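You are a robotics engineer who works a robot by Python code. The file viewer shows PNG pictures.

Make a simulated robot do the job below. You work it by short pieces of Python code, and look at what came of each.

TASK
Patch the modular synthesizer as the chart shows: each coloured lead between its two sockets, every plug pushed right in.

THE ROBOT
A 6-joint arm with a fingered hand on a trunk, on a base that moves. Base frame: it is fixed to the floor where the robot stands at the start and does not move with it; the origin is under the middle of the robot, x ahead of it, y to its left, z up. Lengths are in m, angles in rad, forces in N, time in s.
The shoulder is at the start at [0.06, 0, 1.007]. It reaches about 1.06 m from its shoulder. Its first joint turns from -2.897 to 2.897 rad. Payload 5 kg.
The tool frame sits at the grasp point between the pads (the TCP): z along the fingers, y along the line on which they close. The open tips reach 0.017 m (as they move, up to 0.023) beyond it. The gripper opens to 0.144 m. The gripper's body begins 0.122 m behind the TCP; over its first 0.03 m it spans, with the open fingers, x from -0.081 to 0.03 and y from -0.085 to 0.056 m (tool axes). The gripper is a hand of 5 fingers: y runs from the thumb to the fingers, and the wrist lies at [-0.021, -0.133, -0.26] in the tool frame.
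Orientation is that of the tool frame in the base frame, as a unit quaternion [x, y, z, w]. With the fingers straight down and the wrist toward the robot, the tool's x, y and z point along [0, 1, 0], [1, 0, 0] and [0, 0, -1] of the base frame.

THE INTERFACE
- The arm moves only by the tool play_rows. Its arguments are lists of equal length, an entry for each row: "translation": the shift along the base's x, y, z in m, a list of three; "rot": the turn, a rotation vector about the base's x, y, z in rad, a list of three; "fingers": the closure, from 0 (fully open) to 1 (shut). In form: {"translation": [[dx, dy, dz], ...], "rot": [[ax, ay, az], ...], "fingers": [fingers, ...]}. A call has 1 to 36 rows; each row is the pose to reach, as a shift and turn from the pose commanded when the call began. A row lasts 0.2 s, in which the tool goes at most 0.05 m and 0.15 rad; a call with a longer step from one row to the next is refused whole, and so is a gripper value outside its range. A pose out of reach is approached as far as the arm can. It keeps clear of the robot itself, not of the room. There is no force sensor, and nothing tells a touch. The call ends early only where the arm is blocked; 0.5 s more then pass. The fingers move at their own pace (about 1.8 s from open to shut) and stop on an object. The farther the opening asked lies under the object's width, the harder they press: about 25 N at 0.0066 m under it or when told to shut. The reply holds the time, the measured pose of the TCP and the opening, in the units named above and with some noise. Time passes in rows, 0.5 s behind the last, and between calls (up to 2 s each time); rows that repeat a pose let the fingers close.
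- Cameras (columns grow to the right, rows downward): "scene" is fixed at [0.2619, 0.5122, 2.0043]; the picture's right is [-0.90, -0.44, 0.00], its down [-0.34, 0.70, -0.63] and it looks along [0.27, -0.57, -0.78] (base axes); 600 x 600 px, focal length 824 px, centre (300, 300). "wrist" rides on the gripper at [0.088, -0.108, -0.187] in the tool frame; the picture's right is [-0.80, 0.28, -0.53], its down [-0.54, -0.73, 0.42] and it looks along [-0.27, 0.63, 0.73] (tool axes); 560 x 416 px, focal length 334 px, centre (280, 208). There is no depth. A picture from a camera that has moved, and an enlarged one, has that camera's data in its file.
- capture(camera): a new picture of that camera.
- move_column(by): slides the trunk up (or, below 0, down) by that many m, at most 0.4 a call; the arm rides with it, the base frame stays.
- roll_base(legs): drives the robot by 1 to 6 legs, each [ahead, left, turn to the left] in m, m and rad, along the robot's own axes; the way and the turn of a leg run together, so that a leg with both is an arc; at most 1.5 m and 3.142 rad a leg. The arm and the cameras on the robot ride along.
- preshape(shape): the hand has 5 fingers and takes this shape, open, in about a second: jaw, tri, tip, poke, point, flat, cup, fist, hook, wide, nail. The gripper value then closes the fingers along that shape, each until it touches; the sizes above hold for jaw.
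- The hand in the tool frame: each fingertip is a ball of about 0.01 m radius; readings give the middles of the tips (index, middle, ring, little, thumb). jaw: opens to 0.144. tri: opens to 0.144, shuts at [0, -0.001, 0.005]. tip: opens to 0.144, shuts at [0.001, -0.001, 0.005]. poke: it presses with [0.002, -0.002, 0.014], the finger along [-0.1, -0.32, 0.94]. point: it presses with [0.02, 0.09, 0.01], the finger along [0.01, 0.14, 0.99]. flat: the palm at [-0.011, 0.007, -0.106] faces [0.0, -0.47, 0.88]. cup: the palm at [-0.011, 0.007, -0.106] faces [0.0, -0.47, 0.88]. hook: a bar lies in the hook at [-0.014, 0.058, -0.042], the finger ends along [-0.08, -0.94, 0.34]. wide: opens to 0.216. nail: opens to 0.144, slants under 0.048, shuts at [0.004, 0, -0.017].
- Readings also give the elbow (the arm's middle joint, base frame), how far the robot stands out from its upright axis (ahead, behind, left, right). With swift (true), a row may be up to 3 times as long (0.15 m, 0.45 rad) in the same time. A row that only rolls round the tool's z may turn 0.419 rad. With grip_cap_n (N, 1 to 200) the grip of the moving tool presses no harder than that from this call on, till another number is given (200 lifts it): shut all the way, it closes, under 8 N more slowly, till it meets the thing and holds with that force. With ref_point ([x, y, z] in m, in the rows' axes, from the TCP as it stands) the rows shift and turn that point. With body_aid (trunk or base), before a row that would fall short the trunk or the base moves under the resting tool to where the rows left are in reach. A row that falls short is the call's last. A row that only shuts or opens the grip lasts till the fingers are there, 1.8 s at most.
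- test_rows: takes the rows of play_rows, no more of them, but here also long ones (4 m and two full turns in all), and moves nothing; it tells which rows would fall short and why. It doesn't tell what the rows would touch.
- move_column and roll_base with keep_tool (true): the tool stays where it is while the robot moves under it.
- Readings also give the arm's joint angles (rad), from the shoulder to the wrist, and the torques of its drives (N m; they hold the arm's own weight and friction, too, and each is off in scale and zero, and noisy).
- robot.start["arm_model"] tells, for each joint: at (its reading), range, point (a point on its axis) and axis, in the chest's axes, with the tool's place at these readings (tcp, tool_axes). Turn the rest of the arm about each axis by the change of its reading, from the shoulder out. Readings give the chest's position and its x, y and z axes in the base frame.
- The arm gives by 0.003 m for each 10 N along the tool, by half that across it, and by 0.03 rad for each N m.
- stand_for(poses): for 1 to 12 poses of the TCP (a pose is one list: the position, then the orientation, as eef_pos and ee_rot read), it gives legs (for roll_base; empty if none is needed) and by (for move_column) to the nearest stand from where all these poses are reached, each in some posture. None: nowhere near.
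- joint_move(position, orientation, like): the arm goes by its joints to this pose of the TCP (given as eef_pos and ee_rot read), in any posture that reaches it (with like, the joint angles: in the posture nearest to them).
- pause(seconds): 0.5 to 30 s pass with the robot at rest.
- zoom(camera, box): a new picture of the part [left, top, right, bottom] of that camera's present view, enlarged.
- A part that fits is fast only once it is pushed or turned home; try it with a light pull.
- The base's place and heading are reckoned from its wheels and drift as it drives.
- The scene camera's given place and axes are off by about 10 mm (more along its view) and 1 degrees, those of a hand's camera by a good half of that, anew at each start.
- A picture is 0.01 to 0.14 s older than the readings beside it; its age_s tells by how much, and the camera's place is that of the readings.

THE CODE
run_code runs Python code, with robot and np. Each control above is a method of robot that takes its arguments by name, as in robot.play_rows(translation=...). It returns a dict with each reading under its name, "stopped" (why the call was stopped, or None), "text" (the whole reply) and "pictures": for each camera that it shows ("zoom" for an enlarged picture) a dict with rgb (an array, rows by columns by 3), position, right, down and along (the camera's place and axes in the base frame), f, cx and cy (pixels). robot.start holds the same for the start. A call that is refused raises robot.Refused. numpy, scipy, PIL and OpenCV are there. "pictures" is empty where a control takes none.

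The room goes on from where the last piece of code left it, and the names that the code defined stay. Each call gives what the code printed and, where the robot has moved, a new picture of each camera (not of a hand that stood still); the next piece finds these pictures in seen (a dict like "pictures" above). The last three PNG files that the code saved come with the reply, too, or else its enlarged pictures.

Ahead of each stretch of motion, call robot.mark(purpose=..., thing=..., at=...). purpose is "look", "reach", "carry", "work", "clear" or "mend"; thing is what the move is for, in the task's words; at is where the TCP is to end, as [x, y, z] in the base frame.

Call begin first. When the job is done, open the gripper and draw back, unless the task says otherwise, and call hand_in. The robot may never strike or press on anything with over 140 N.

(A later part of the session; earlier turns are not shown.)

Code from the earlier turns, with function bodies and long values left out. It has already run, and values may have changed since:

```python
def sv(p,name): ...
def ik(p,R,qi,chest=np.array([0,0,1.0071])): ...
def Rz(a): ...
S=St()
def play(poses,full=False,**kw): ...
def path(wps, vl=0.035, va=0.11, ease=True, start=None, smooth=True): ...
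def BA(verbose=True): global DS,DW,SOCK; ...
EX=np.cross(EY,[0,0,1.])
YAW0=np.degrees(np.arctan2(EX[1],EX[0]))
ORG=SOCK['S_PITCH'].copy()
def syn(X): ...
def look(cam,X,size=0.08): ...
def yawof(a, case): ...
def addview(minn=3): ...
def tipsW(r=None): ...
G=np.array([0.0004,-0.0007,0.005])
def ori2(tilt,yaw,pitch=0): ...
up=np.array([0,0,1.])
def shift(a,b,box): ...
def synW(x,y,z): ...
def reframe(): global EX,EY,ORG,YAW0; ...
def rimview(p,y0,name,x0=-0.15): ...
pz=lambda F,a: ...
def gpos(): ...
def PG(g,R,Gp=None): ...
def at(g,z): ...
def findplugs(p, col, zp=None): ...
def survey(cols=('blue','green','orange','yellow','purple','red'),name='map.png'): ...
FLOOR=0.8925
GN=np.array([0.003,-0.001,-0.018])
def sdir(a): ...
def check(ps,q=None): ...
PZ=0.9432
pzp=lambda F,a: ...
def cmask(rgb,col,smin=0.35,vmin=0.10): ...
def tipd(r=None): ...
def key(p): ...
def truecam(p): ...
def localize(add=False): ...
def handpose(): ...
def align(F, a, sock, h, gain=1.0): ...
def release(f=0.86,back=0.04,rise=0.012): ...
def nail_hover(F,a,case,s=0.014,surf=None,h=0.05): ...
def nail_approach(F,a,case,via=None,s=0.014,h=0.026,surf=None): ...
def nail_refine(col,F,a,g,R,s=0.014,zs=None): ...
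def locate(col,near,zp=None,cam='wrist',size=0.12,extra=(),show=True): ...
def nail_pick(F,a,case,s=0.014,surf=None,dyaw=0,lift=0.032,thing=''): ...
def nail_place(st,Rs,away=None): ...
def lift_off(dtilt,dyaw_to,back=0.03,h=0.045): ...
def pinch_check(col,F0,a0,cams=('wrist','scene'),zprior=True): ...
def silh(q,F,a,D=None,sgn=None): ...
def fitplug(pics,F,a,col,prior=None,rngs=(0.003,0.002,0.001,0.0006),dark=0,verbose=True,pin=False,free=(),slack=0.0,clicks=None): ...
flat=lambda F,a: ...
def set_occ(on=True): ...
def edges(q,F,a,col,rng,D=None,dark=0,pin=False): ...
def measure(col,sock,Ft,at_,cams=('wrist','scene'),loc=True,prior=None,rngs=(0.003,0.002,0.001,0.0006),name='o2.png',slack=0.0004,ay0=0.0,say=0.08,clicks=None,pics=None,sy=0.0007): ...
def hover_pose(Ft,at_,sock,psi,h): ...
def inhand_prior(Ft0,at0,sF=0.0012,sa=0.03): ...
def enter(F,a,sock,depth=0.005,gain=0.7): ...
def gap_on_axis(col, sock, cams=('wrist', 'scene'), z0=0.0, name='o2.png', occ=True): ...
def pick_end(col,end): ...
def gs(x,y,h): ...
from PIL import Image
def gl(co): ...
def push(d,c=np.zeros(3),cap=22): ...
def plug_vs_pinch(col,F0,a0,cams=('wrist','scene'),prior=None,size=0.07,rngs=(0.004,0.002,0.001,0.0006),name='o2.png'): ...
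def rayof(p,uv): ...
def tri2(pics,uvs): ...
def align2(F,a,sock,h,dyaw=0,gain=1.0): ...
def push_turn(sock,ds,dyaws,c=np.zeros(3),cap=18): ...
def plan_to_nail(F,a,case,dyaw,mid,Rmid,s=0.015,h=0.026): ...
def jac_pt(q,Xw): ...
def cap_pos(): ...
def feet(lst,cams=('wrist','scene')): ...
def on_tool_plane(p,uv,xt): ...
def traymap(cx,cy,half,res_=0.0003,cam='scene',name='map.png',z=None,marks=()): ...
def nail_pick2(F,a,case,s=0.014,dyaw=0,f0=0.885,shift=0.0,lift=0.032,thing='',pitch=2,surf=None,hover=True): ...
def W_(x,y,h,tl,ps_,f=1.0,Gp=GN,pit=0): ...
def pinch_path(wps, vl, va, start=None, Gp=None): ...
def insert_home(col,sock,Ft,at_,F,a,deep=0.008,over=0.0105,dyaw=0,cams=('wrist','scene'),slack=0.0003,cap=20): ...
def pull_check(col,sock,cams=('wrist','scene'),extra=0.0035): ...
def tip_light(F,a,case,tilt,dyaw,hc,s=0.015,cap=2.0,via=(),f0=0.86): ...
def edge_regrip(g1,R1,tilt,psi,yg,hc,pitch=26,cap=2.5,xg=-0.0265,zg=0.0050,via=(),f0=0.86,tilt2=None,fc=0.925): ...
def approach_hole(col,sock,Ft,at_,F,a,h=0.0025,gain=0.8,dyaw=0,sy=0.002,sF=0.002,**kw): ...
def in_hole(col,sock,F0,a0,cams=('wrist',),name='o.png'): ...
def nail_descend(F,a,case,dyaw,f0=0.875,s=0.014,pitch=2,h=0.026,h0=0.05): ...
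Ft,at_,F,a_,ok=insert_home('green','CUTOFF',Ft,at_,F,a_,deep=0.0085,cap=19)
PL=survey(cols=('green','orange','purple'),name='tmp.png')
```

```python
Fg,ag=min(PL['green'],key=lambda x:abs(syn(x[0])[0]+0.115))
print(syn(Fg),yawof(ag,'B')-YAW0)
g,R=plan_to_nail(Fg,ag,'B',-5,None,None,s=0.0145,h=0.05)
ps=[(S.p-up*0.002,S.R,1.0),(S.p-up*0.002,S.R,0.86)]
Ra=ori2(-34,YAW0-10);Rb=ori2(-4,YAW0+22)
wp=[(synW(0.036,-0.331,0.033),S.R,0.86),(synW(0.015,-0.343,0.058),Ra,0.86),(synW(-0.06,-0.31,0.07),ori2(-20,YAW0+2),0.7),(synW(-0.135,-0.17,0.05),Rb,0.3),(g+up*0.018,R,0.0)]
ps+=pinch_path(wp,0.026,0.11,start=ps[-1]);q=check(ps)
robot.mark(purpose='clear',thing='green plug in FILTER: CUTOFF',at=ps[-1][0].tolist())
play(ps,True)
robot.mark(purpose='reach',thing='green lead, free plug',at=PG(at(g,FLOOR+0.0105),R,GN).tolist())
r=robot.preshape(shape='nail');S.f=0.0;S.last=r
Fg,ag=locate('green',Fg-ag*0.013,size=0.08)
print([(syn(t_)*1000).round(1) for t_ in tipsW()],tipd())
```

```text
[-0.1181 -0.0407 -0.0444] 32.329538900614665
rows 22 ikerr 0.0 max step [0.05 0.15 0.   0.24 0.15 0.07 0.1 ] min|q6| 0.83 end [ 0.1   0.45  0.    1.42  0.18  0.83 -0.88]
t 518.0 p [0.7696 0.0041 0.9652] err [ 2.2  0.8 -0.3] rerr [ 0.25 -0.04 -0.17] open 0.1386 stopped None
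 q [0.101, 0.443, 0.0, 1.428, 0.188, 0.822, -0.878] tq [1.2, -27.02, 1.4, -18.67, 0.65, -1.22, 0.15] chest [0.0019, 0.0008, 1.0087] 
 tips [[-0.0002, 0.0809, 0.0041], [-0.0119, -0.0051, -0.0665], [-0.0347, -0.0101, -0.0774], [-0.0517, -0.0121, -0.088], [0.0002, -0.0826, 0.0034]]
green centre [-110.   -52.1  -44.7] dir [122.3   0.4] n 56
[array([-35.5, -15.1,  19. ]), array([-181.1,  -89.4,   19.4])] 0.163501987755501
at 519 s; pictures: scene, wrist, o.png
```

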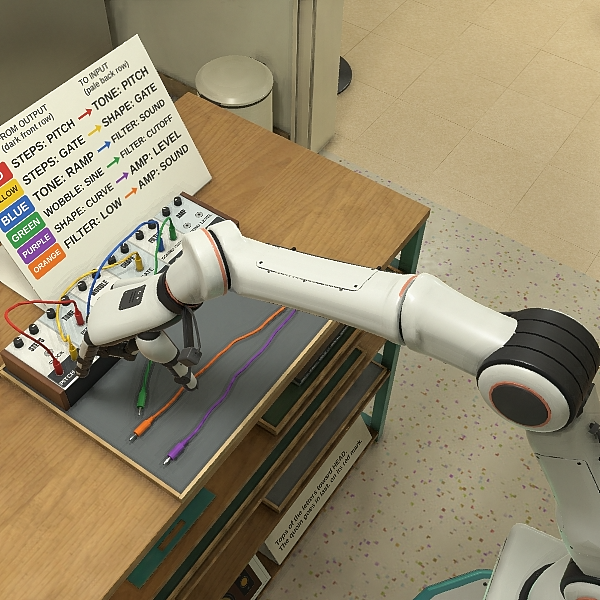

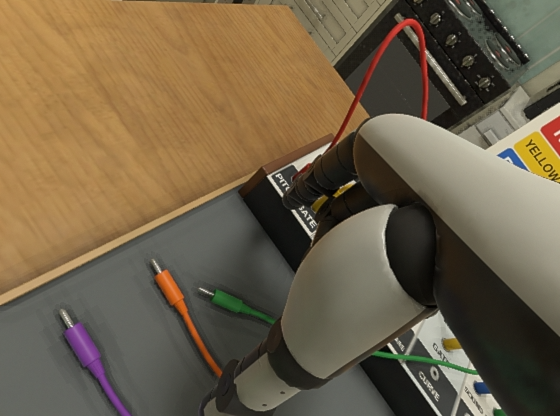

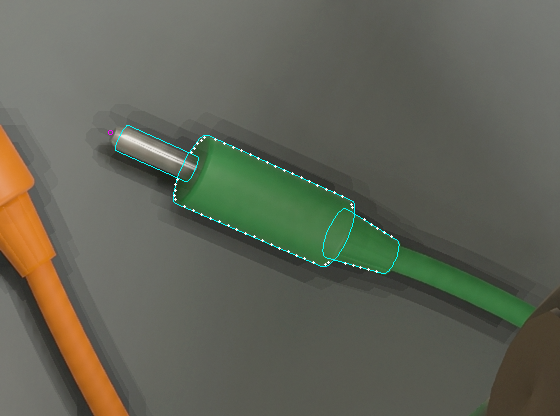

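```python
nail_descend(Fg,ag,'B',-5,s=0.0145)
Fg,ag=locate('green',Fg-ag*0.013,size=0.08,show=False)
ok=tipd()<0.05 and nail_pick2(Fg,ag,'B',s=0.0145,dyaw=-5,f0=0.875,thing='green lead, second plug',hover=False)
if ok:
    st=at(synW(0.001,-0.140,0),PZ);Rs=ori2(-3,YAW0-20,0)
    robot.mark(purpose='carry',thing='green lead, second plug: to the panel for a pin-down grip',at=PG(st+up*0.0124,Rs,GN).tolist())
    ps=pinch_path([(synW(-0.098,-0.085,0.012),ori2(0,YAW0+14,2),1),(synW(-0.050,-0.128,0.034),ori2(-2,YAW0-12,0),1),(st+up*0.024,Rs,1)],0.016,0.11,Gp=GN);check(ps)
    play(ps,True);print(tipd())
```

```text
rows 11 ikerr 0.0 max step [0.   0.01 0.   0.02 0.03 0.03 0.02] min|q6| 0.64 end [ 0.11  0.49  0.    1.54  0.38  0.64 -0.99]
t 521.6 p [0.7708 0.0005 0.9017] err [ 0.6 -0.2  1.2] rerr [0.15 0.05 0.07] open 0.0206 stopped None
 q [0.115, 0.485, 0.0, 1.541, 0.386, 0.639, -1.0] tq [0.88, -28.13, 1.56, -17.93, 0.57, -1.25, 0.19] chest [0.0019, 0.0008, 1.0087] 
 tips [[0.0039, 0.0194, -0.0166], [-0.0121, -0.0063, -0.0677], [-0.0347, -0.0101, -0.0774], [-0.0517, -0.0121, -0.088], [0.0027, -0.0229, -0.0181]]
0.042343594556910266
green centre [-110.1  -53.9  -44.5] dir [122.2   0.2] n 42
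rows 4 ikerr 0.0 max step [0.   0.01 0.   0.01 0.02 0.02 0.01] min|q6| 0.61 end [ 0.12  0.5   0.    1.55  0.42  0.61 -1.02]
t 522.5 p [ 0.7707 -0.0015  0.8867] err [ 0.9 -0.3  1.7] rerr [0.15 0.05 0.08] open 0.0175 stopped None
[array([-90.6, -45.3, -38.1]), array([-125.1,  -63.9,  -38. ])]
t 523.4 p [ 0.7712 -0.0014  0.8867] err [ 1.4 -0.2  1.7] rerr [ 0.08 -0.04  0.17] open 0.0085 stopped None
t 524.7 p [ 0.7711 -0.001   0.9177] err [1.3 0.2 0.7] rerr [0.15 0.05 0.24] open 0.006 stopped None
 q [0.117, 0.471, 0.0, 1.522, 0.349, 0.675, -0.981] tq [0.83, -27.47, 1.44, -18.34, 0.57, -1.1, 0.24] chest [0.0019, 0.0008, 1.0087] 
 tips [[0.0051, 0.0118, -0.016], [-0.0119, -0.0047, -0.0799], [-0.0362, -0.0079, -0.0898], [-0.0527, -0.009, -0.098], [0.0031, -0.0143, -0.0179]]
tips 0.026245380545917026
rows 12 ikerr 0.0 max step [0.01 0.05 0.   0.08 0.12 0.05 0.19] min|q6| 0.62 end [ 0.1   0.72  0.    1.04 -0.51  0.91  0.31]
t 527.6 p [ 0.8642 -0.1007  0.9485] err [ 0.2  0.4 -0.6] rerr [0.03 0.08 0.11] open 0.006 stopped None
 q [0.101, 0.716, 0.0, 1.047, -0.517, 0.904, 0.311] tq [1.72, -33.15, 1.37, -19.22, -0.7, -2.04, 0.21] chest [0.0023, 0.0007, 1.0087] 
 tips [[0.0051, 0.0118, -0.016], [-0.0116, -0.0036, -0.0808], [-0.0349, -0.0072, -0.0906], [-0.0527, -0.009, -0.098], [0.0031, -0.0143, -0.0179]]
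0.026245380545917026
at 528 s; pictures: scene, wrist, o.png
```

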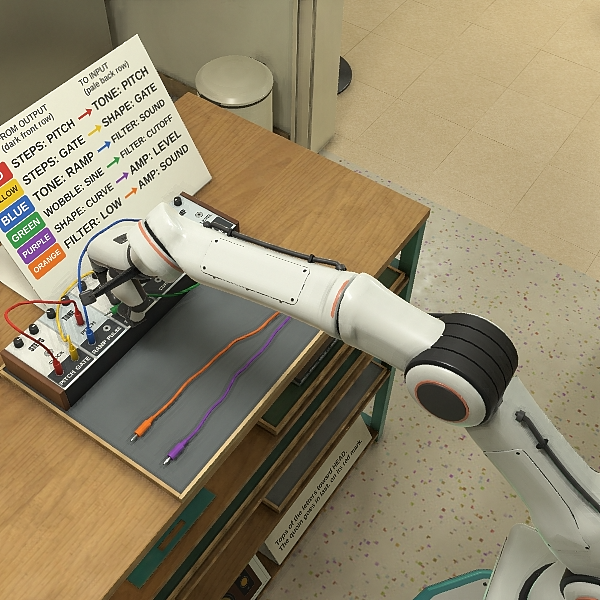

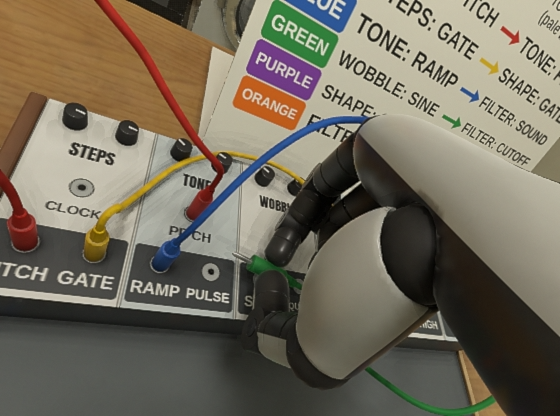

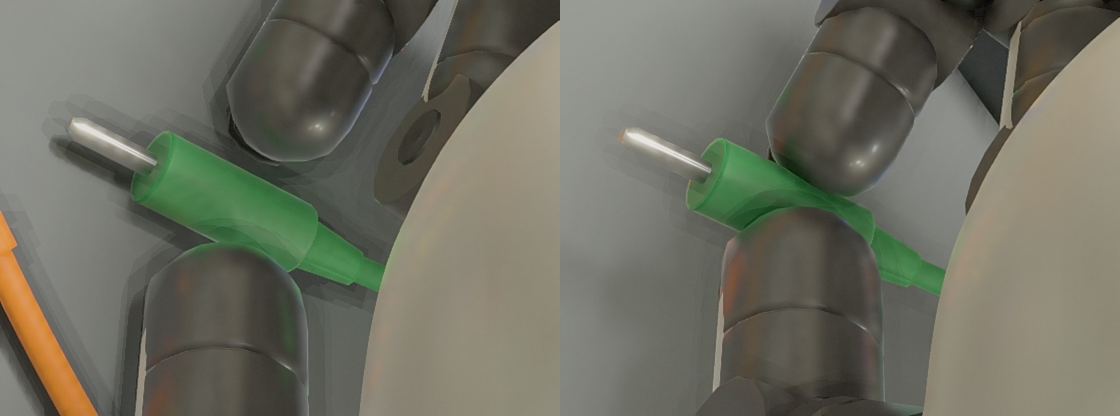

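```python
ps=path([(PG(st+up*0.0124,Rs,GN),Rs,1.0)],vl=0.008);ps+=[(ps[-1][0],Rs,0.85)]
play(ps,True)
Fg,ag=locate('green',st,zp=ORG[2]+0.0058,size=0.08)
print('rel yaw B',yawof(ag,'B')-YAW0,[(syn(t_)*1000).round(1) for t_ in tipsW()])
```

```text
t 529.7 p [ 0.8644 -0.1002  0.937 ] err [ 0.4  0.9 -0.5] rerr [ 0.09 -0.02  0.01] open 0.0217 stopped None
 q [0.101, 0.719, 0.0, 1.07, -0.513, 0.871, 0.33] tq [1.13, -32.87, 1.57, -18.88, -0.62, -2.21, 0.17] chest [0.0022, 0.0006, 1.0087] 
 tips [[0.0035, 0.021, -0.0162], [-0.0114, -0.0043, -0.067], [-0.0351, -0.0102, -0.0789], [-0.0505, -0.0114, -0.0879], [0.003, -0.0216, -0.0184]]
green centre [   3.7 -132.4    5.7] dir [26.5  0.1] n 42
rel yaw B -63.506000253420495 [array([  22.1, -146.1,   11.2]), array([ -18.1, -132.1,   13.4])]
at 530 s; pictures: scene, wrist, o.png
```

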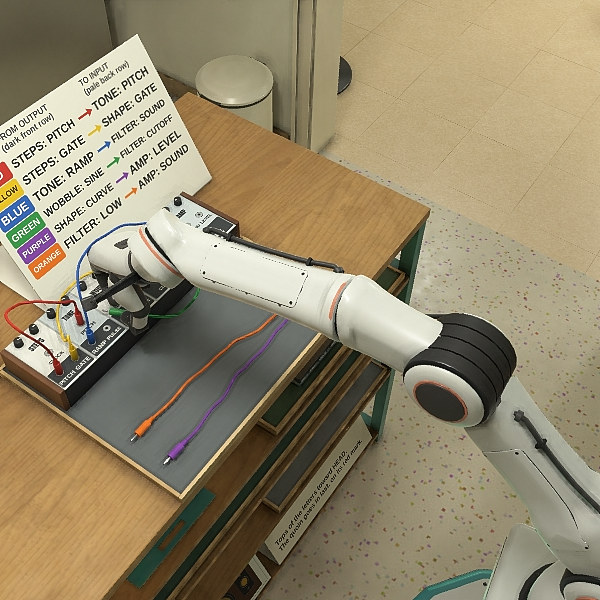

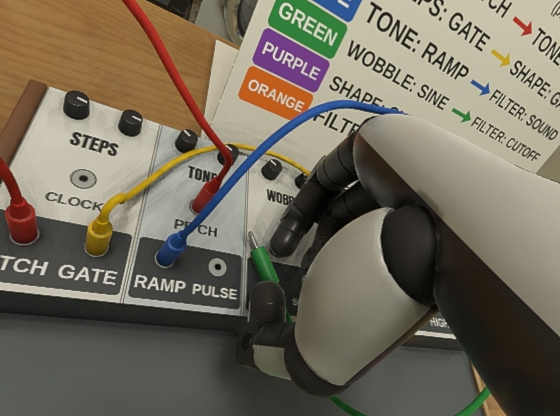

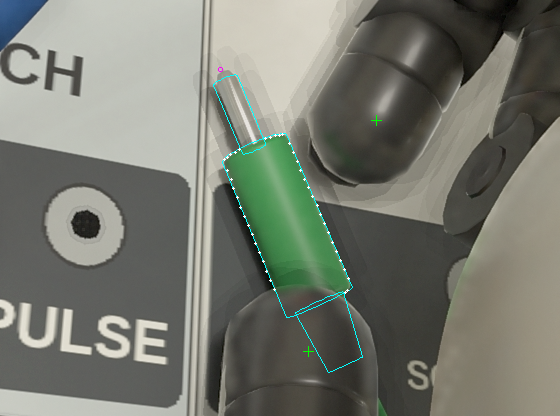

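```python
lift_off(-10,YAW0-42,back=0.035,h=0.045)
Fg,ag=locate('green',Fg-ag*0.013,zp=ORG[2]+0.0058,size=0.1)
print('rel yaw B',yawof(ag,'B')-YAW0)
q=np.array(S.last['joint angles'])
for tl in (0,-10,-20,-30):
    print(tl,[float(round(ik(PG(at(Fg,PZ+0.011),ori2(tl,YAW0+ps_,2)),ori2(tl,YAW0+ps_,2),q)[0][5],2)) for ps_ in (-20,-30,-40,-50,-60,-70,-80)])
print([(syn(t_)*1000).round(1) for t_ in tipsW()])
```

```text
rows 7 ikerr 0.0 max step [0.01 0.04 0.   0.05 0.06 0.02 0.13] min|q6| 0.87 end [ 0.06  0.57  0.    1.21 -0.74  0.98  0.85]
t 531.6 p [ 0.8297 -0.0952  0.9823] err [ 0.3  0.8 -0.2] rerr [-0.02 -0.13  0.02] open 0.023 stopped None
green centre [   3.6 -132.2    5.7] dir [26.7  0.1] n 56
rel yaw B -63.34985419745195
0 [0.97, 1.1, 1.28, 1.51, 1.8, 1.9, 2.0]
-10 [0.79, 0.86, 0.98, 1.14, 1.34, 1.59, 1.91]
-20 [0.64, 0.63, 0.7, 0.84, 1.01, 1.22, 1.45]
-30 [0.56, 0.44, 0.43, 0.55, 0.73, 0.94, 1.16]
[array([ -17. , -155.6,   56.3]), array([ -51. , -127.1,   58.4])]
at 532 s; pictures: scene, wrist, o.png
```

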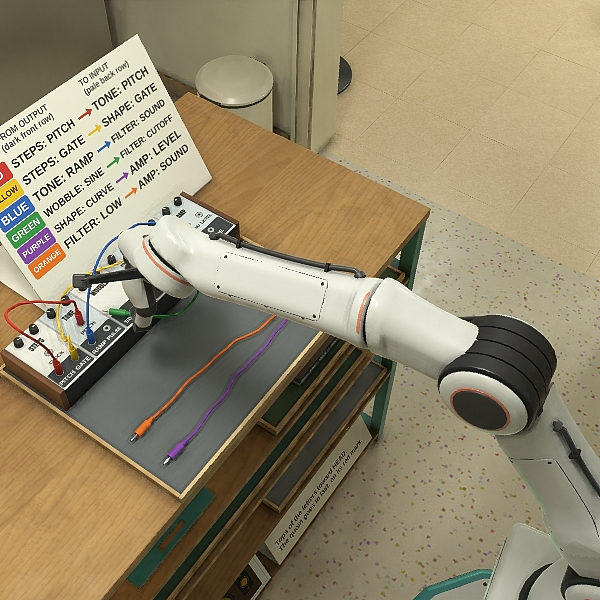

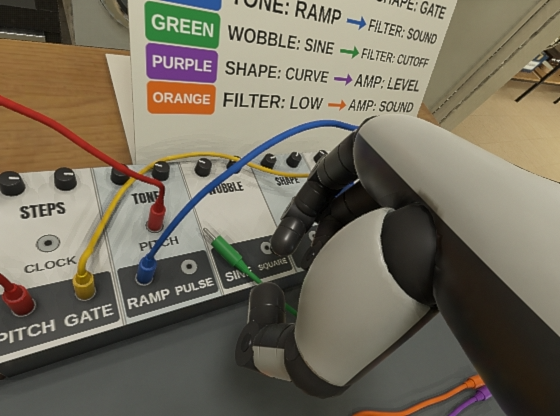

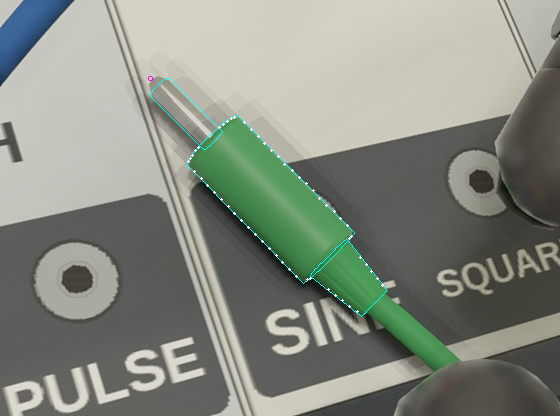

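```python
r=robot.preshape(shape='tip');S.f=0.0;S.last=r
Fg,ag=locate('green',Fg-ag*0.013,zp=ORG[2]+0.0058,size=0.1,show=False)
g,R=tip_light(Fg,ag,'B',-22,13,0.012,s=0.0135)
F2,a2=locate('green',g,zp=ORG[2]+0.0058,size=0.07)
print([(syn(t)*1000).round(1) for t in tipsW()],(syn(F2-a2*0.0135)*1000).round(1),(syn(g)*1000).round(1),tipd())
```

```text
green centre [   3.7 -132.3    5.7] dir [26.7  0.1] n 56
rows 8 ikerr 0.0 max step [0.   0.02 0.   0.04 0.02 0.05 0.1 ] min|q6| 0.79 end [ 0.05  0.59  0.    1.27 -0.79  0.79  1.24]
t 534.6 p [ 0.8671 -0.0934  0.9726] err [ 1.3 -0.1 -1.1] rerr [-0.19 -0.14 -0.03] open 0.0267 stopped None
 q [0.052, 0.583, 0.0, 1.278, -0.803, 0.782, 1.253] tq [1.21, -30.89, 1.43, -18.78, -1.1, -1.86, 0.06] chest [0.002, 0.0007, 1.0087] 
 tips [[0.001, 0.0179, 0.005], [-0.0123, -0.0046, -0.0696], [-0.0355, -0.0105, -0.0814], [-0.0509, -0.0111, -0.0888], [0.0002, -0.0247, 0.004]]
green centre [   4.6 -132.6    5.6] dir [26.9  0.2] n 32
[array([  16.9, -146.3,   26.9]), array([ -11.2, -114.2,   25.9])] [   4.2 -132.8    5.6] [   3.3 -132.5   13.1] 0.042619244479460215
at 535 s; pictures: scene, wrist, o.png
```

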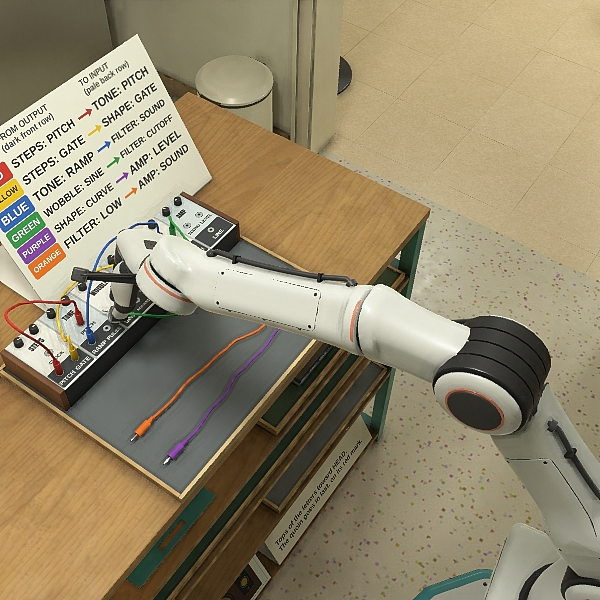

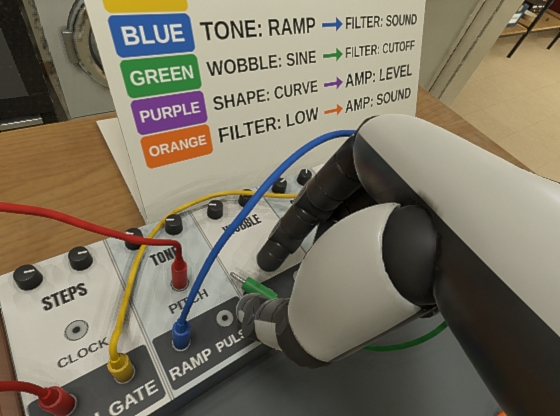

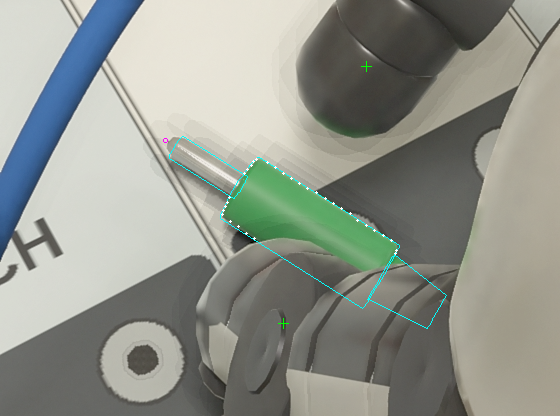

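```python
KN=np.array([[-0.016,0.05,-0.05],[-0.04,0.05,-0.055],[-0.064,0.04,-0.07],[-0.072,0.03,-0.11],[-0.072,-0.03,-0.15]])
def knuck(g_,R_): print([(syn(g_+R_@(k-G))*1000).round(0).tolist() for k in KN])
knuck(at(synW(-0.0265,-0.128,0),PZ+0.0046),ori2(-46,YAW0-12,28))
knuck(at(synW(-0.024,-0.128,0),PZ+0.0115),ori2(-39,YAW0-12,3))
knuck(at(synW(-0.024,-0.108,0),PZ+0.0115),ori2(-39,YAW0-12,3))
g3,R3=edge_regrip(g,R,-46,-12,-0.124,0.0115,pitch=28,zg=0.0046,xg=-0.0265,via=[(-0.009,-0.128,-27,-28)],tilt2=-39)
localize()
a0=Rz(YAW0+70)@np.array([1.,0,0]);F0=at(g3+a0*0.016,ORG[2]+0.0057)
F,a_,off=plug_vs_pinch('green',F0,a0,rngs=(0.005,0.003,0.002,0.001,0.0006))
print((syn(F-a_*0.016)*1000).round(1))
```

```text
[[-5.0, -185.0, 53.0], [-3.0, -206.0, 41.0], [-15.0, -231.0, 30.0], [-40.0, -261.0, 45.0], [-111.0, -275.0, 41.0]]
[[14.0, -184.0, 48.0], [10.0, -206.0, 36.0], [-5.0, -231.0, 32.0], [-23.0, -260.0, 58.0], [-88.0, -272.0, 86.0]]
[[14.0, -164.0, 48.0], [10.0, -186.0, 36.0], [-5.0, -211.0, 32.0], [-23.0, -240.0, 58.0], [-88.0, -252.0, 86.0]]
t 537.2 p [ 0.8661 -0.0937  0.9604] err [ 0.3 -0.4  0.7] rerr [ 0.02 -0.08  0.01] open 0.0067 stopped None
light 0.024810078597215287
rows 18 ikerr 0.0 max step [0.04 0.02 0.   0.06 0.31 0.09 0.34] min|q6| 0.45 end [ 0.37  0.59  0.    1.71  1.89  0.89 -1.97]
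t 539.8 p [ 0.8423 -0.0831  0.9622] err [ 1.3 -0.3  3.8] rerr [ 0.07 -0.51 -0.14] open 0.0061 stopped None
at edge 0.024667590072806056
t 541.7 p [ 0.8384 -0.0839  0.9541] err [ 1.4 -1.6  3.2] rerr [-0.16 -0.53 -0.27] open 0.0101 stopped None
 q [0.372, 0.588, 0.0, 1.714, 1.911, 0.895, -1.984] tq [1.08, -23.71, 1.45, -13.13, 0.14, 1.67, -0.17] chest [0.0016, 0.0003, 1.0087] 
 tips [[0.0005, 0.0167, 0.0057], [-0.0131, -0.0046, -0.0654], [-0.0351, -0.011, -0.0776], [-0.0523, -0.0109, -0.0883], [0.0004, -0.0157, 0.0046]]
tips [array([  -9.6, -128.1,   16.8]), array([ -37.9, -122.8,    1.9])] 0.03241882169357794 cam h over tray 180
sockets seen ['SINE']
n [24, 39] pinch from front 19.9 offset tool [-6.   2.5  3.8] syn [ 5.1 -2.6 -4.9] a_t [0.5863 0.2425 0.7729] dir [62.2  0.9]
[ -18.  -124.6    4. ]
at 542 s; pictures: scene, wrist, o.png, o2.png
```

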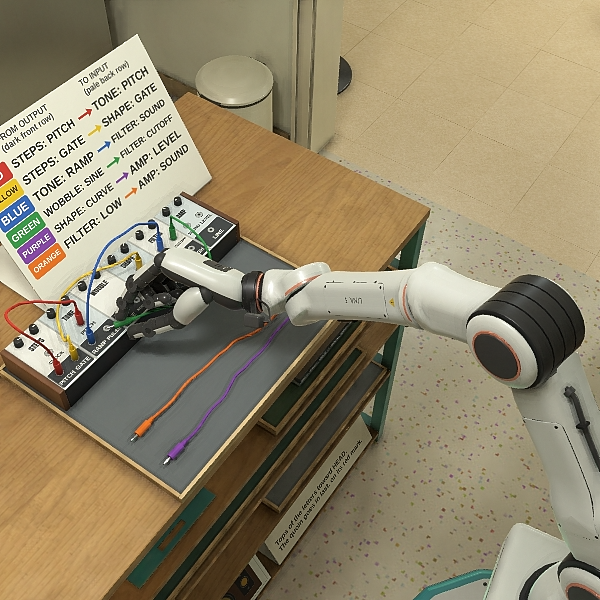

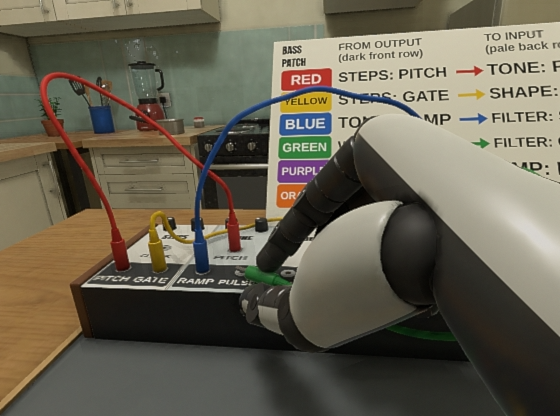

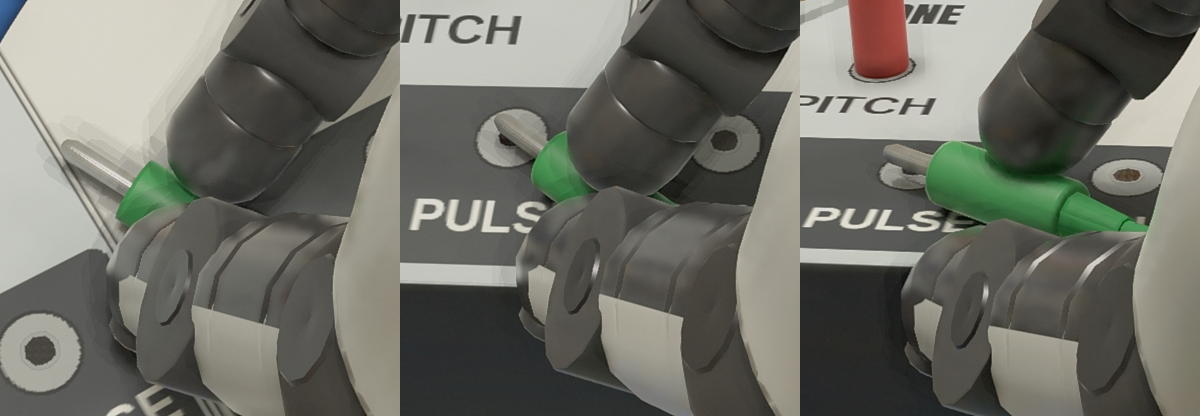

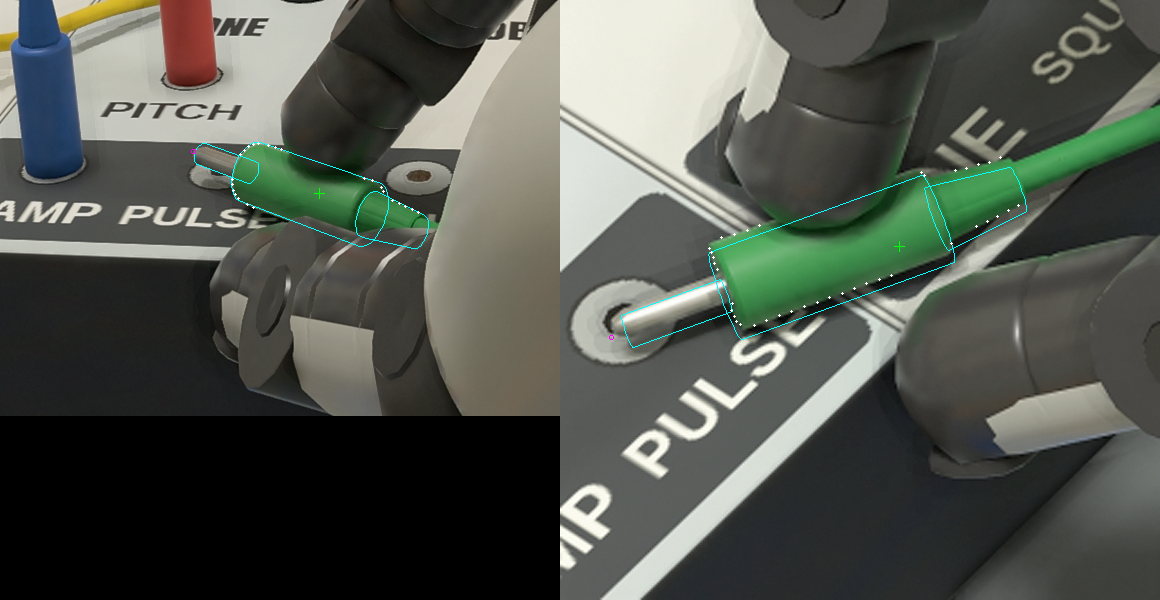

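```python
def gp(x,y,z,R_,f): return (PG(at(synW(x,y,0),PZ+z),R_),R_,f)
robot.mark(purpose='mend',thing='green plug: centre it between the tips at the panel edge',at=PG(g3,R3).tolist())
ps=[gp(-0.0255,-0.124,0.0080,R3,0.85),gp(-0.0230,-0.1245,0.0075,R3,0.85),gp(-0.0218,-0.1245,0.0050,R3,0.85),gp(-0.0218,-0.1245,0.0028,R3,0.85)]
play(ps,True)
print([(syn(t)*1000).round(1) for t in tipsW()])
localize()
F,a_,off=plug_vs_pinch('green',F,a_,rngs=(0.005,0.003,0.002,0.001,0.0006),prior=lambda F,a:np.array([(F[2]-ORG[2]-0.0057)/0.0005,a[2]/0.03]))
print((syn(F-a_*0.016)*1000).round(1))
```

```text
t 542.8 p [ 0.8425 -0.0838  0.9485] err [ 0.9 -0.3 -0.6] rerr [ 0.01 -0.25 -0.12] open 0.0203 stopped None
 q [0.37, 0.606, 0.0, 1.695, 1.904, 0.89, -1.976] tq [0.55, -27.59, 1.36, -15.96, 0.8, 3.05, 0.0] chest [0.0024, -0.0007, 1.008] 
 tips [[-0.0001, 0.0223, 0.0066], [-0.0131, -0.0046, -0.0654], [-0.0351, -0.011, -0.0776], [-0.0523, -0.0109, -0.0883], [-0.0002, -0.0219, 0.0039]]
[array([  -0.2, -128.3,   12.8]), array([ -39.5, -121.9,   -6.5])]
sockets seen []
n [40, 43] pinch from front 17.4 offset tool [-2.5  5.9  0. ] syn [ 5.5 -3.   1.1] a_t [0.5776 0.245  0.7787] dir [61.9  0.4]
[ -14.7 -126.4    4.4]
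at 543 s; pictures: scene, wrist, o2.png
```

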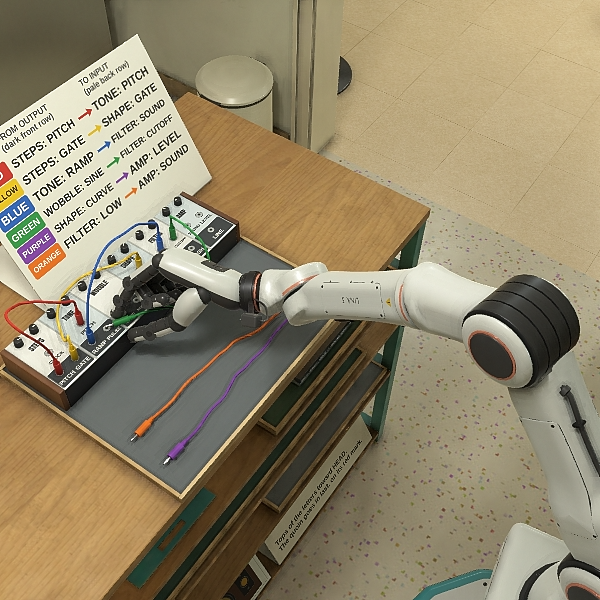

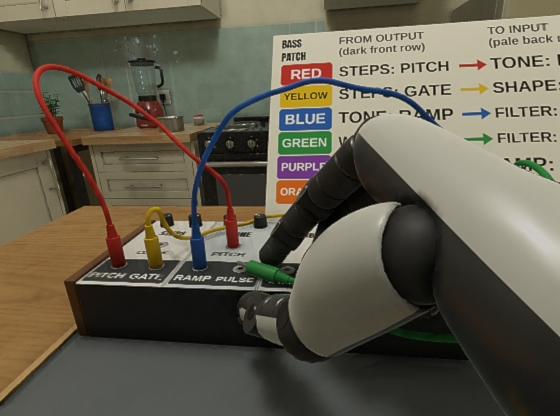

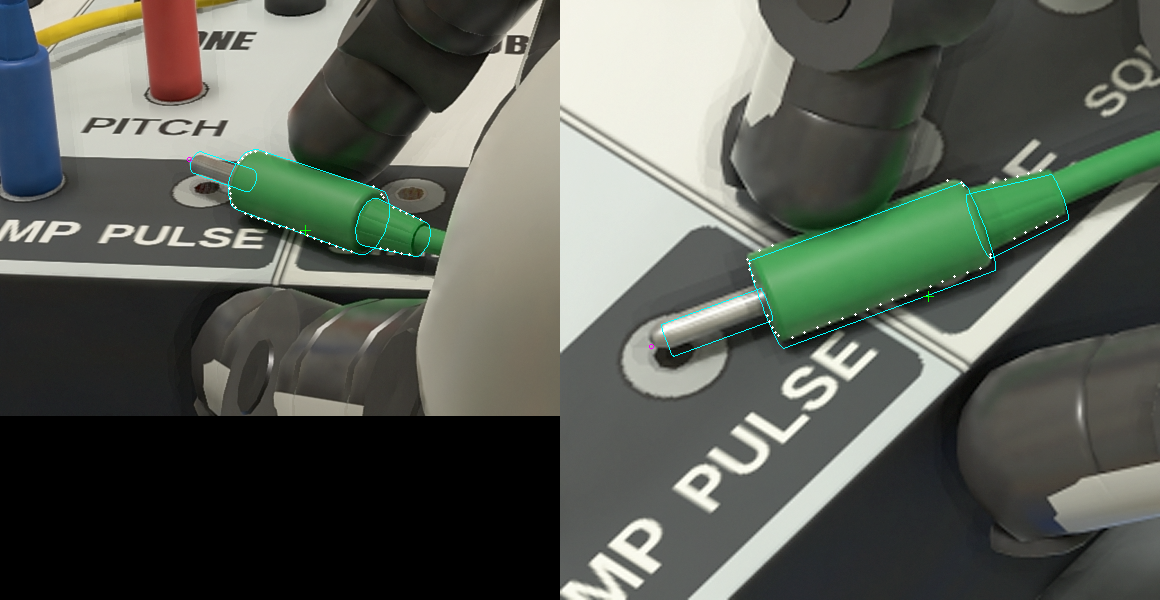

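```python
ps=[gp(-0.0243,-0.1245,0.0022,R3,0.85),gp(-0.0270,-0.1245,0.0020,R3,0.85),gp(-0.0280,-0.1245,0.0026,R3,0.885),gp(-0.0276,-0.1245,0.0036,R3,0.925),gp(-0.0272,-0.1245,0.0040,R3,0.925)]
play(ps,True,grip_cap_n=3)
print([(syn(t)*1000).round(1) for t in tipsW()],tipd())
localize()
F,a_,off=plug_vs_pinch('green',F-EX*0.009,Rz(6)@a_,rngs=(0.005,0.003,0.002,0.001,0.0006),prior=lambda F,a:np.array([(F[2]-ORG[2]-0.0057)/0.0005,a[2]/0.03]))
print((syn(F-a_*0.016)*1000).round(1))
```

```text
t 544.4 p [ 0.8376 -0.0833  0.9491] err [ 1.3 -0.6 -1.2] rerr [-0.06 -0.12 -0.18] open 0.0185 stopped None
 q [0.372, 0.592, 0.0, 1.714, 1.906, 0.894, -1.981] tq [1.03, -28.65, 1.35, -16.44, 0.96, 3.15, 0.05] chest [0.0024, -0.0006, 1.008] 
 tips [[0.0009, 0.0169, 0.0049], [-0.0131, -0.0046, -0.0754], [-0.0348, -0.0086, -0.0858], [-0.0518, -0.0097, -0.0939], [-0.0005, -0.017, 0.004]]
[array([ -10.8, -127.9,   12.5]), array([ -40.1, -123.2,   -3.8])] 0.033940830867850005
sockets seen ['SINE']
n [30, 37] pinch from front 18.3 offset tool [ 0.6  0.6 -0.6] syn [ 0.2 -0.1  1.1] a_t [0.5872 0.2211 0.7786] dir [63.3 -0. ]
[ -24.6 -122.9    4.9]
at 545 s; pictures: scene, wrist, o2.png
```

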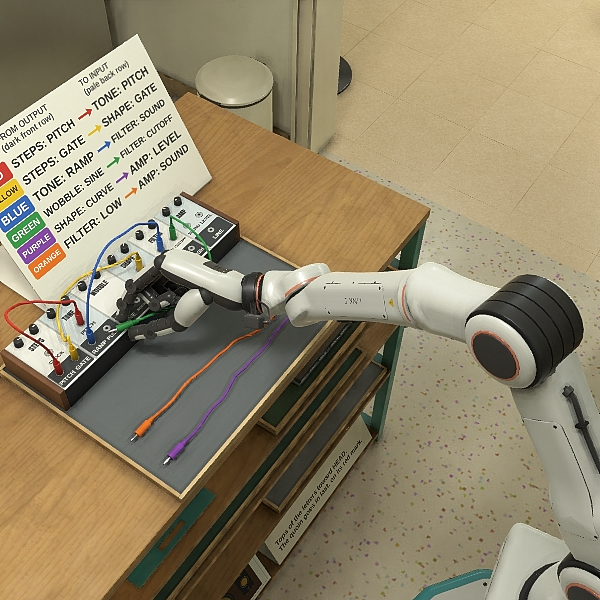

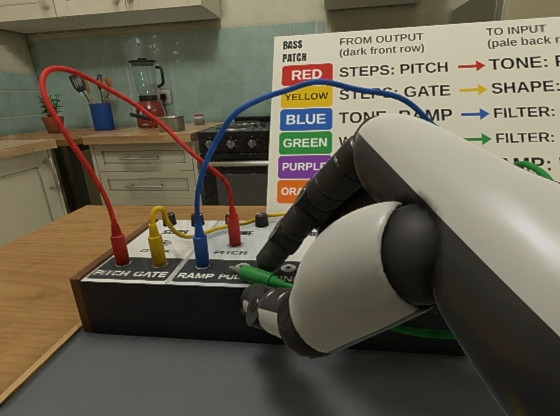

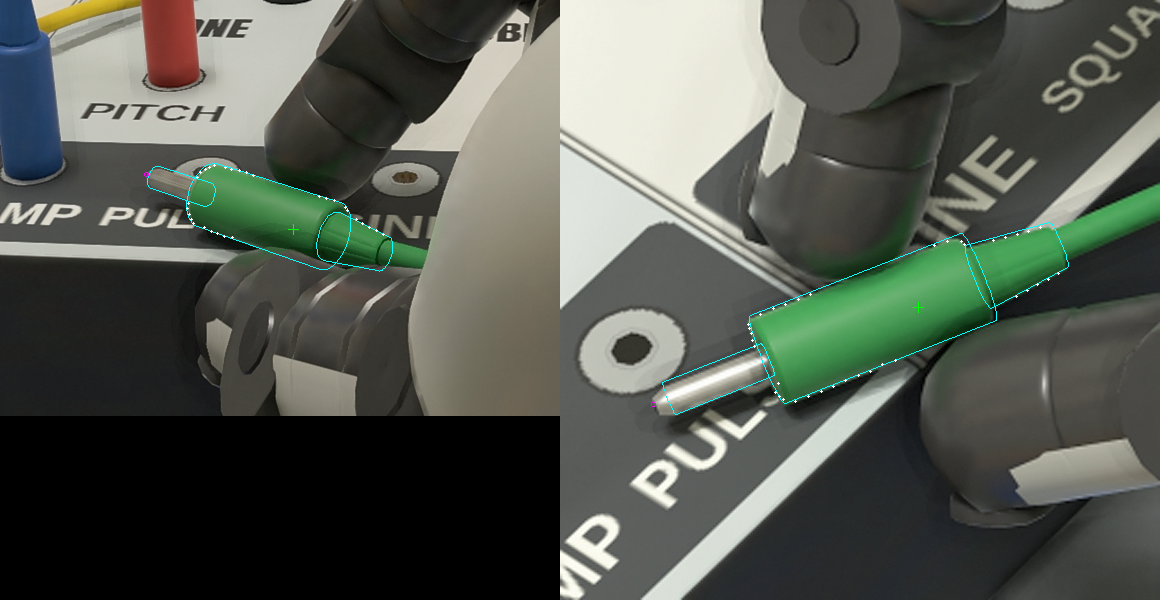

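```python
g3=at(synW(-0.0268,-0.1245,0),PZ+0.0046)
play([(PG(g3,R3),R3,1.0)],True,grip_cap_n=8)
robot.mark(purpose='carry',thing='green lead, second plug to WOBBLE: SINE',at=PG(SOCK['SINE']+up*0.018,ori2(50,YAW0+20)).tolist())
Rm=ori2(-32,YAW0-6,14)
play(pinch_path([(g3+up*0.012-EX*0.002,ori2(-42,YAW0-10,24),1.0),(synW(-0.038,-0.128,0.036),Rm,1.0)],0.012,0.11),True,grip_cap_n=11)
print(tipd())
at0=np.array([0.61,0.02,0.79]);at0/=np.linalg.norm(at0);Ft0=G+at0*0.0185
Ft,at_,F,a_=measure('green',None,Ft0,at0,prior=inhand_prior(Ft0,at0,sF=0.003,sa=0.1),slack=0.0008,say=0.2,sy=0.002,rngs=(0.004,0.003,0.002,0.001,0.0006))
sv(look('scene',S.p+S.R@np.array([0,0,-0.05]),0.2),'s.png')
```

```text
t 545.3 p [ 0.8377 -0.0832  0.9492] err [ 1.  -0.4 -1.7] rerr [-0.06 -0.12 -0.18] open 0.016 stopped None
 q [0.372, 0.592, 0.0, 1.714, 1.906, 0.894, -1.983] tq [1.18, -28.58, 1.46, -16.56, 0.95, 3.21, 0.09] chest [0.0024, -0.0006, 1.008] 
 tips [[0.0029, 0.0142, 0.0035], [-0.0121, -0.0037, -0.0814], [-0.0349, -0.0066, -0.0908], [-0.0521, -0.0089, -0.0976], [0.0005, -0.0141, 0.0027]]
t 547.0 p [ 0.8269 -0.0841  0.9822] err [ 0.7 -0.  -0. ] rerr [-0.25  0.26 -0.01] open 0.0143 stopped None
 q [0.332, 0.487, 0.0, 1.546, 1.126, 0.609, -1.089] tq [0.98, -28.85, 1.46, -18.23, 0.95, 0.42, 0.16] chest [0.0024, -0.0005, 1.008] 
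 tips [[0.001, 0.0143, 0.0051], [-0.0123, -0.0031, -0.0827], [-0.0359, -0.0056, -0.093], [-0.0518, -0.0083, -0.1008], [0.0001, -0.013, 0.0029]]
0.027403284474675656
sockets seen ['CLOCK']
green F [ 0.8348 -0.0641  0.9731] a [ 0.3633  0.8759 -0.3174] n [31, 40] mad 0.26 sd mm [0.72 0.14 0.8 ] deg [1. 1.] {} [[-0.9 -0.5 -0.3]]
tool F [0.0132 0.0004 0.0193] a [0.6197 0.056  0.7829] in-hand angle 51.6 pinch from front 19.2 offset [ 0.9  0.1 -0.7]
at 547 s; pictures: scene, wrist, o2.png, s.png
```

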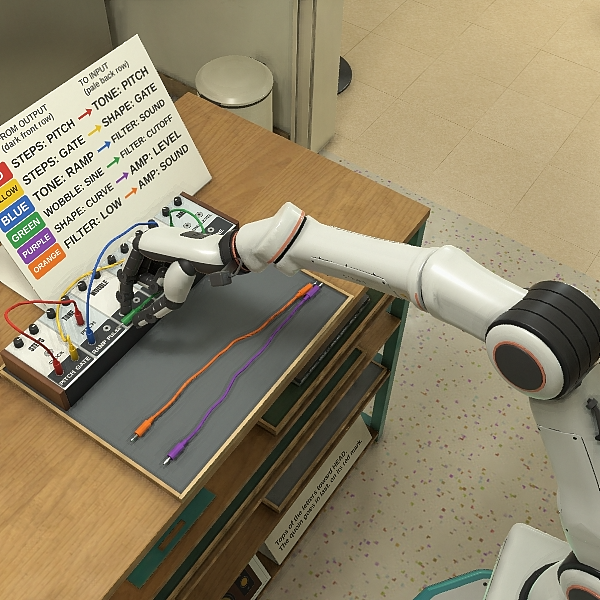

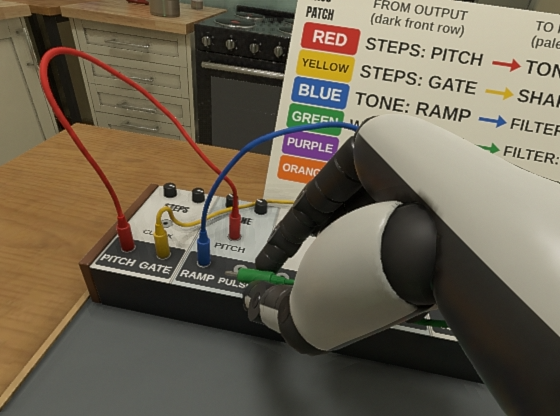

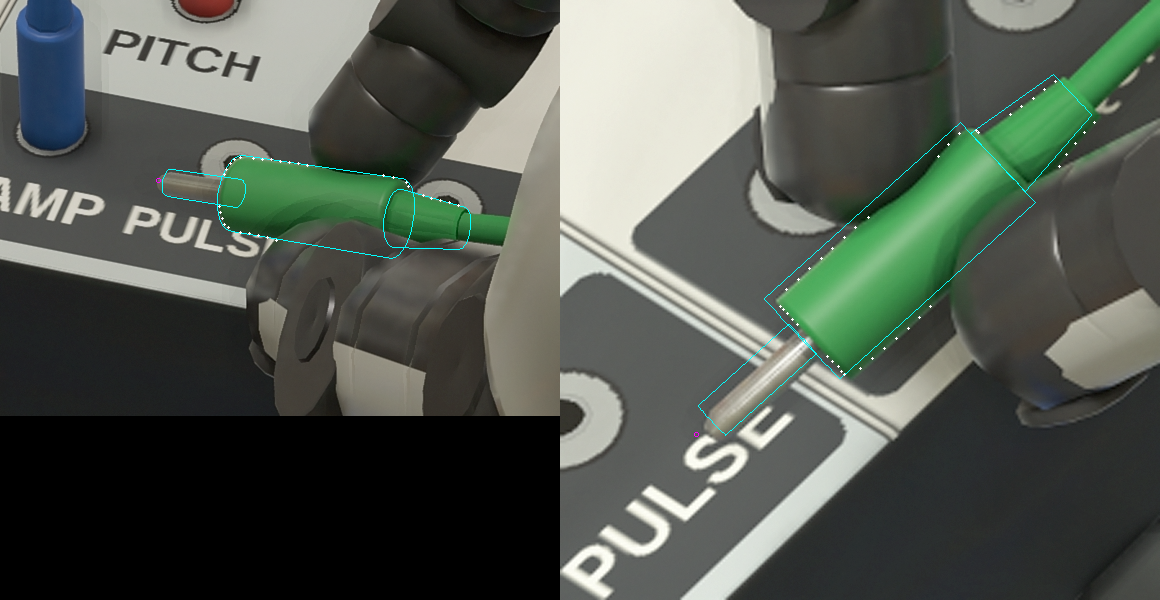

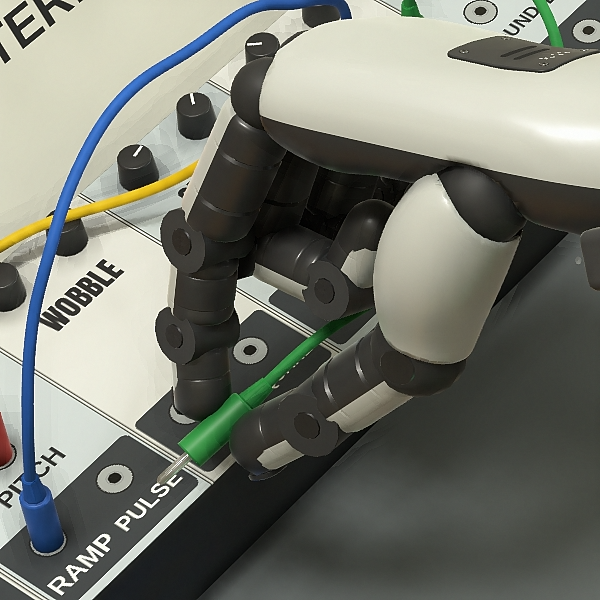

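```python
Ftc=G+at_*0.019+np.array([0.0003,0,-0.0002])
Ph,Rh=hover_pose(Ftc,at_,'SINE',17,0.008)
gh=Ph+Rh@G
ps=pinch_path([(synW(-0.042,-0.138,0.048),ori2(5,YAW0+6,6),1.0),(synW(-0.025,-0.143,0.048),Rh,1.0),(gh+up*0.003,Rh,1.0)],0.014,0.11)+[(Ph,Rh,1.0)];check(ps)
play(ps,True);print(tipd())
Ft,at_,F,a_=measure('green','SINE',Ftc,at_,cams=('wrist',),prior=inhand_prior(Ftc,at_,sF=0.0015,sa=0.04),say=0.2,sy=0.001,ay0=at_[1])
```

```text
rows 17 ikerr 0.0 max step [0.04 0.04 0.   0.06 0.23 0.05 0.15] min|q6| 0.55 end [-0.04  0.68  0.    1.09 -0.92  0.86 -0.21]
t 550.8 p [ 0.8656 -0.0962  0.9877] err [ 1.8 -0.2  0.5] rerr [-0.09  0.06  0.02] open 0.0142 stopped None
 q [-0.044, 0.679, 0.0, 1.101, -0.923, 0.859, -0.208] tq [1.29, -32.88, 1.6, -18.84, -1.14, -1.97, 0.36] chest [0.0022, 0.0002, 1.0068] 
 tips [[0.001, 0.0143, 0.0051], [-0.0123, -0.0031, -0.0827], [-0.0359, -0.0056, -0.093], [-0.0518, -0.0083, -0.1008], [0.0001, -0.013, 0.0029]]
0.027403284474675656
sockets seen ['CLOCK', 'PULSE', 'SINE', 'SQUARE', 'LEVEL', 'A_SOUND', 'HIGH', 'LOW', 'CURVE']
dv mrad/mm [ 0.6  0.4  0.4  0.1 -1.2  1. ] rms 0.14
green F [ 0.8652 -0.0996  0.9618] a [-0.0214 -0.0061 -0.9998] n [34] mad 0.17 sd mm [0.53 0.68 0.54] deg [1.6 0.7] {} 
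tool F [ 0.0131 -0.0011  0.0224] a [0.6191 0.0344 0.7846] in-hand angle 51.7 pinch from front 21.5 offset [-0.6 -1.1  0.5]
tip-socket mm (syn) [ 1.84 -0.94  5.67] tilt deg [-1.2 -0.5]
at 551 s; pictures: scene, wrist, o2.png
```

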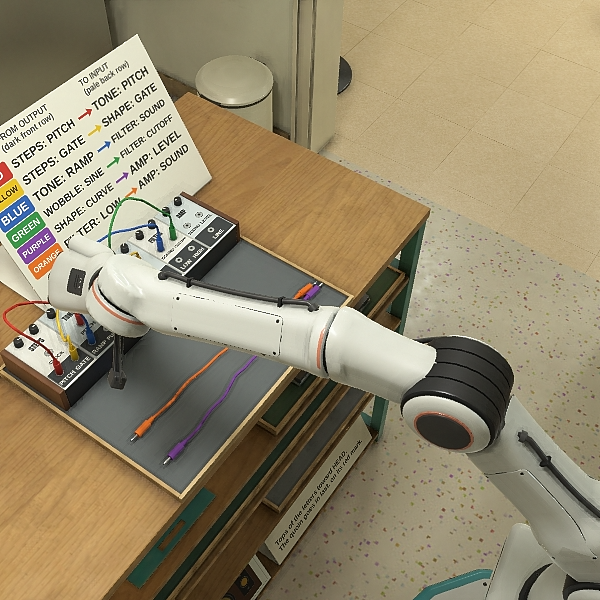

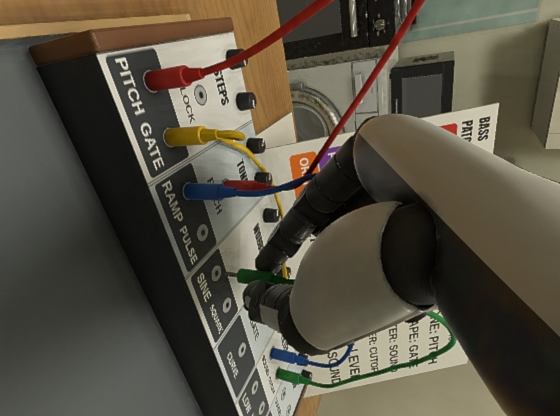

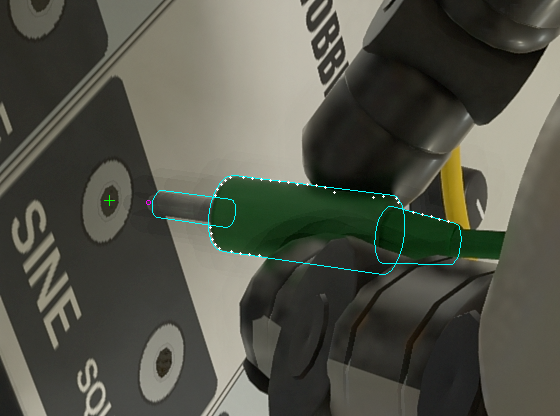

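```python
Ft,at_,F,a_=approach_hole('green','SINE',Ft,at_,F,a_,h=0.002,gain=0.6,cams=('wrist',),sy=0.001,sF=0.0012)
Image.fromarray((255*(look('wrist',SOCK['SINE']+up*0.003,0.022)['rgb']/255.)**0.6).astype(np.uint8)).save('a.png')
```

```text
t 551.5 p [ 0.862  -0.0936  0.9825] err [ 0.4  1.3 -1.1] rerr [-0.06  0.01  0.2 ] open 0.0142 stopped None
 q [-0.044, 0.663, 0.0, 1.138, -0.934, 0.827, -0.168] tq [1.27, -31.77, 1.45, -19.41, -1.04, -1.73, 0.27] chest [0.0022, 0.0002, 1.0068] 
 tips [[0.001, 0.0143, 0.0051], [-0.0123, -0.0031, -0.0827], [-0.0359, -0.0056, -0.093], [-0.0518, -0.0083, -0.1008], [0.0001, -0.013, 0.0029]]
sockets seen ['CLOCK', 'PULSE', 'SINE', 'SQUARE', 'CURVE']
dv mrad/mm [ 2.1 -1.5  0.5 -1.2 -0.7  0.3] rms 0.13
green F [ 0.8648 -0.1007  0.9574] a [ 0.1254 -0.2146 -0.9686] n [23] mad 0.51 sd mm [0.79 1.   0.67] deg [3.8 0.6] {} 
tool F [0.0079 0.0021 0.0237] a [0.4143 0.1324 0.9005] in-hand angle 65.3 pinch from front 20.3 offset [-0.9  0.1  0.4]
tip-socket mm (syn) [ 4.03 -4.66  1.72] tilt deg [  8.9 -11.1]
at 552 s; pictures: scene, wrist, o2.png, a.png
```

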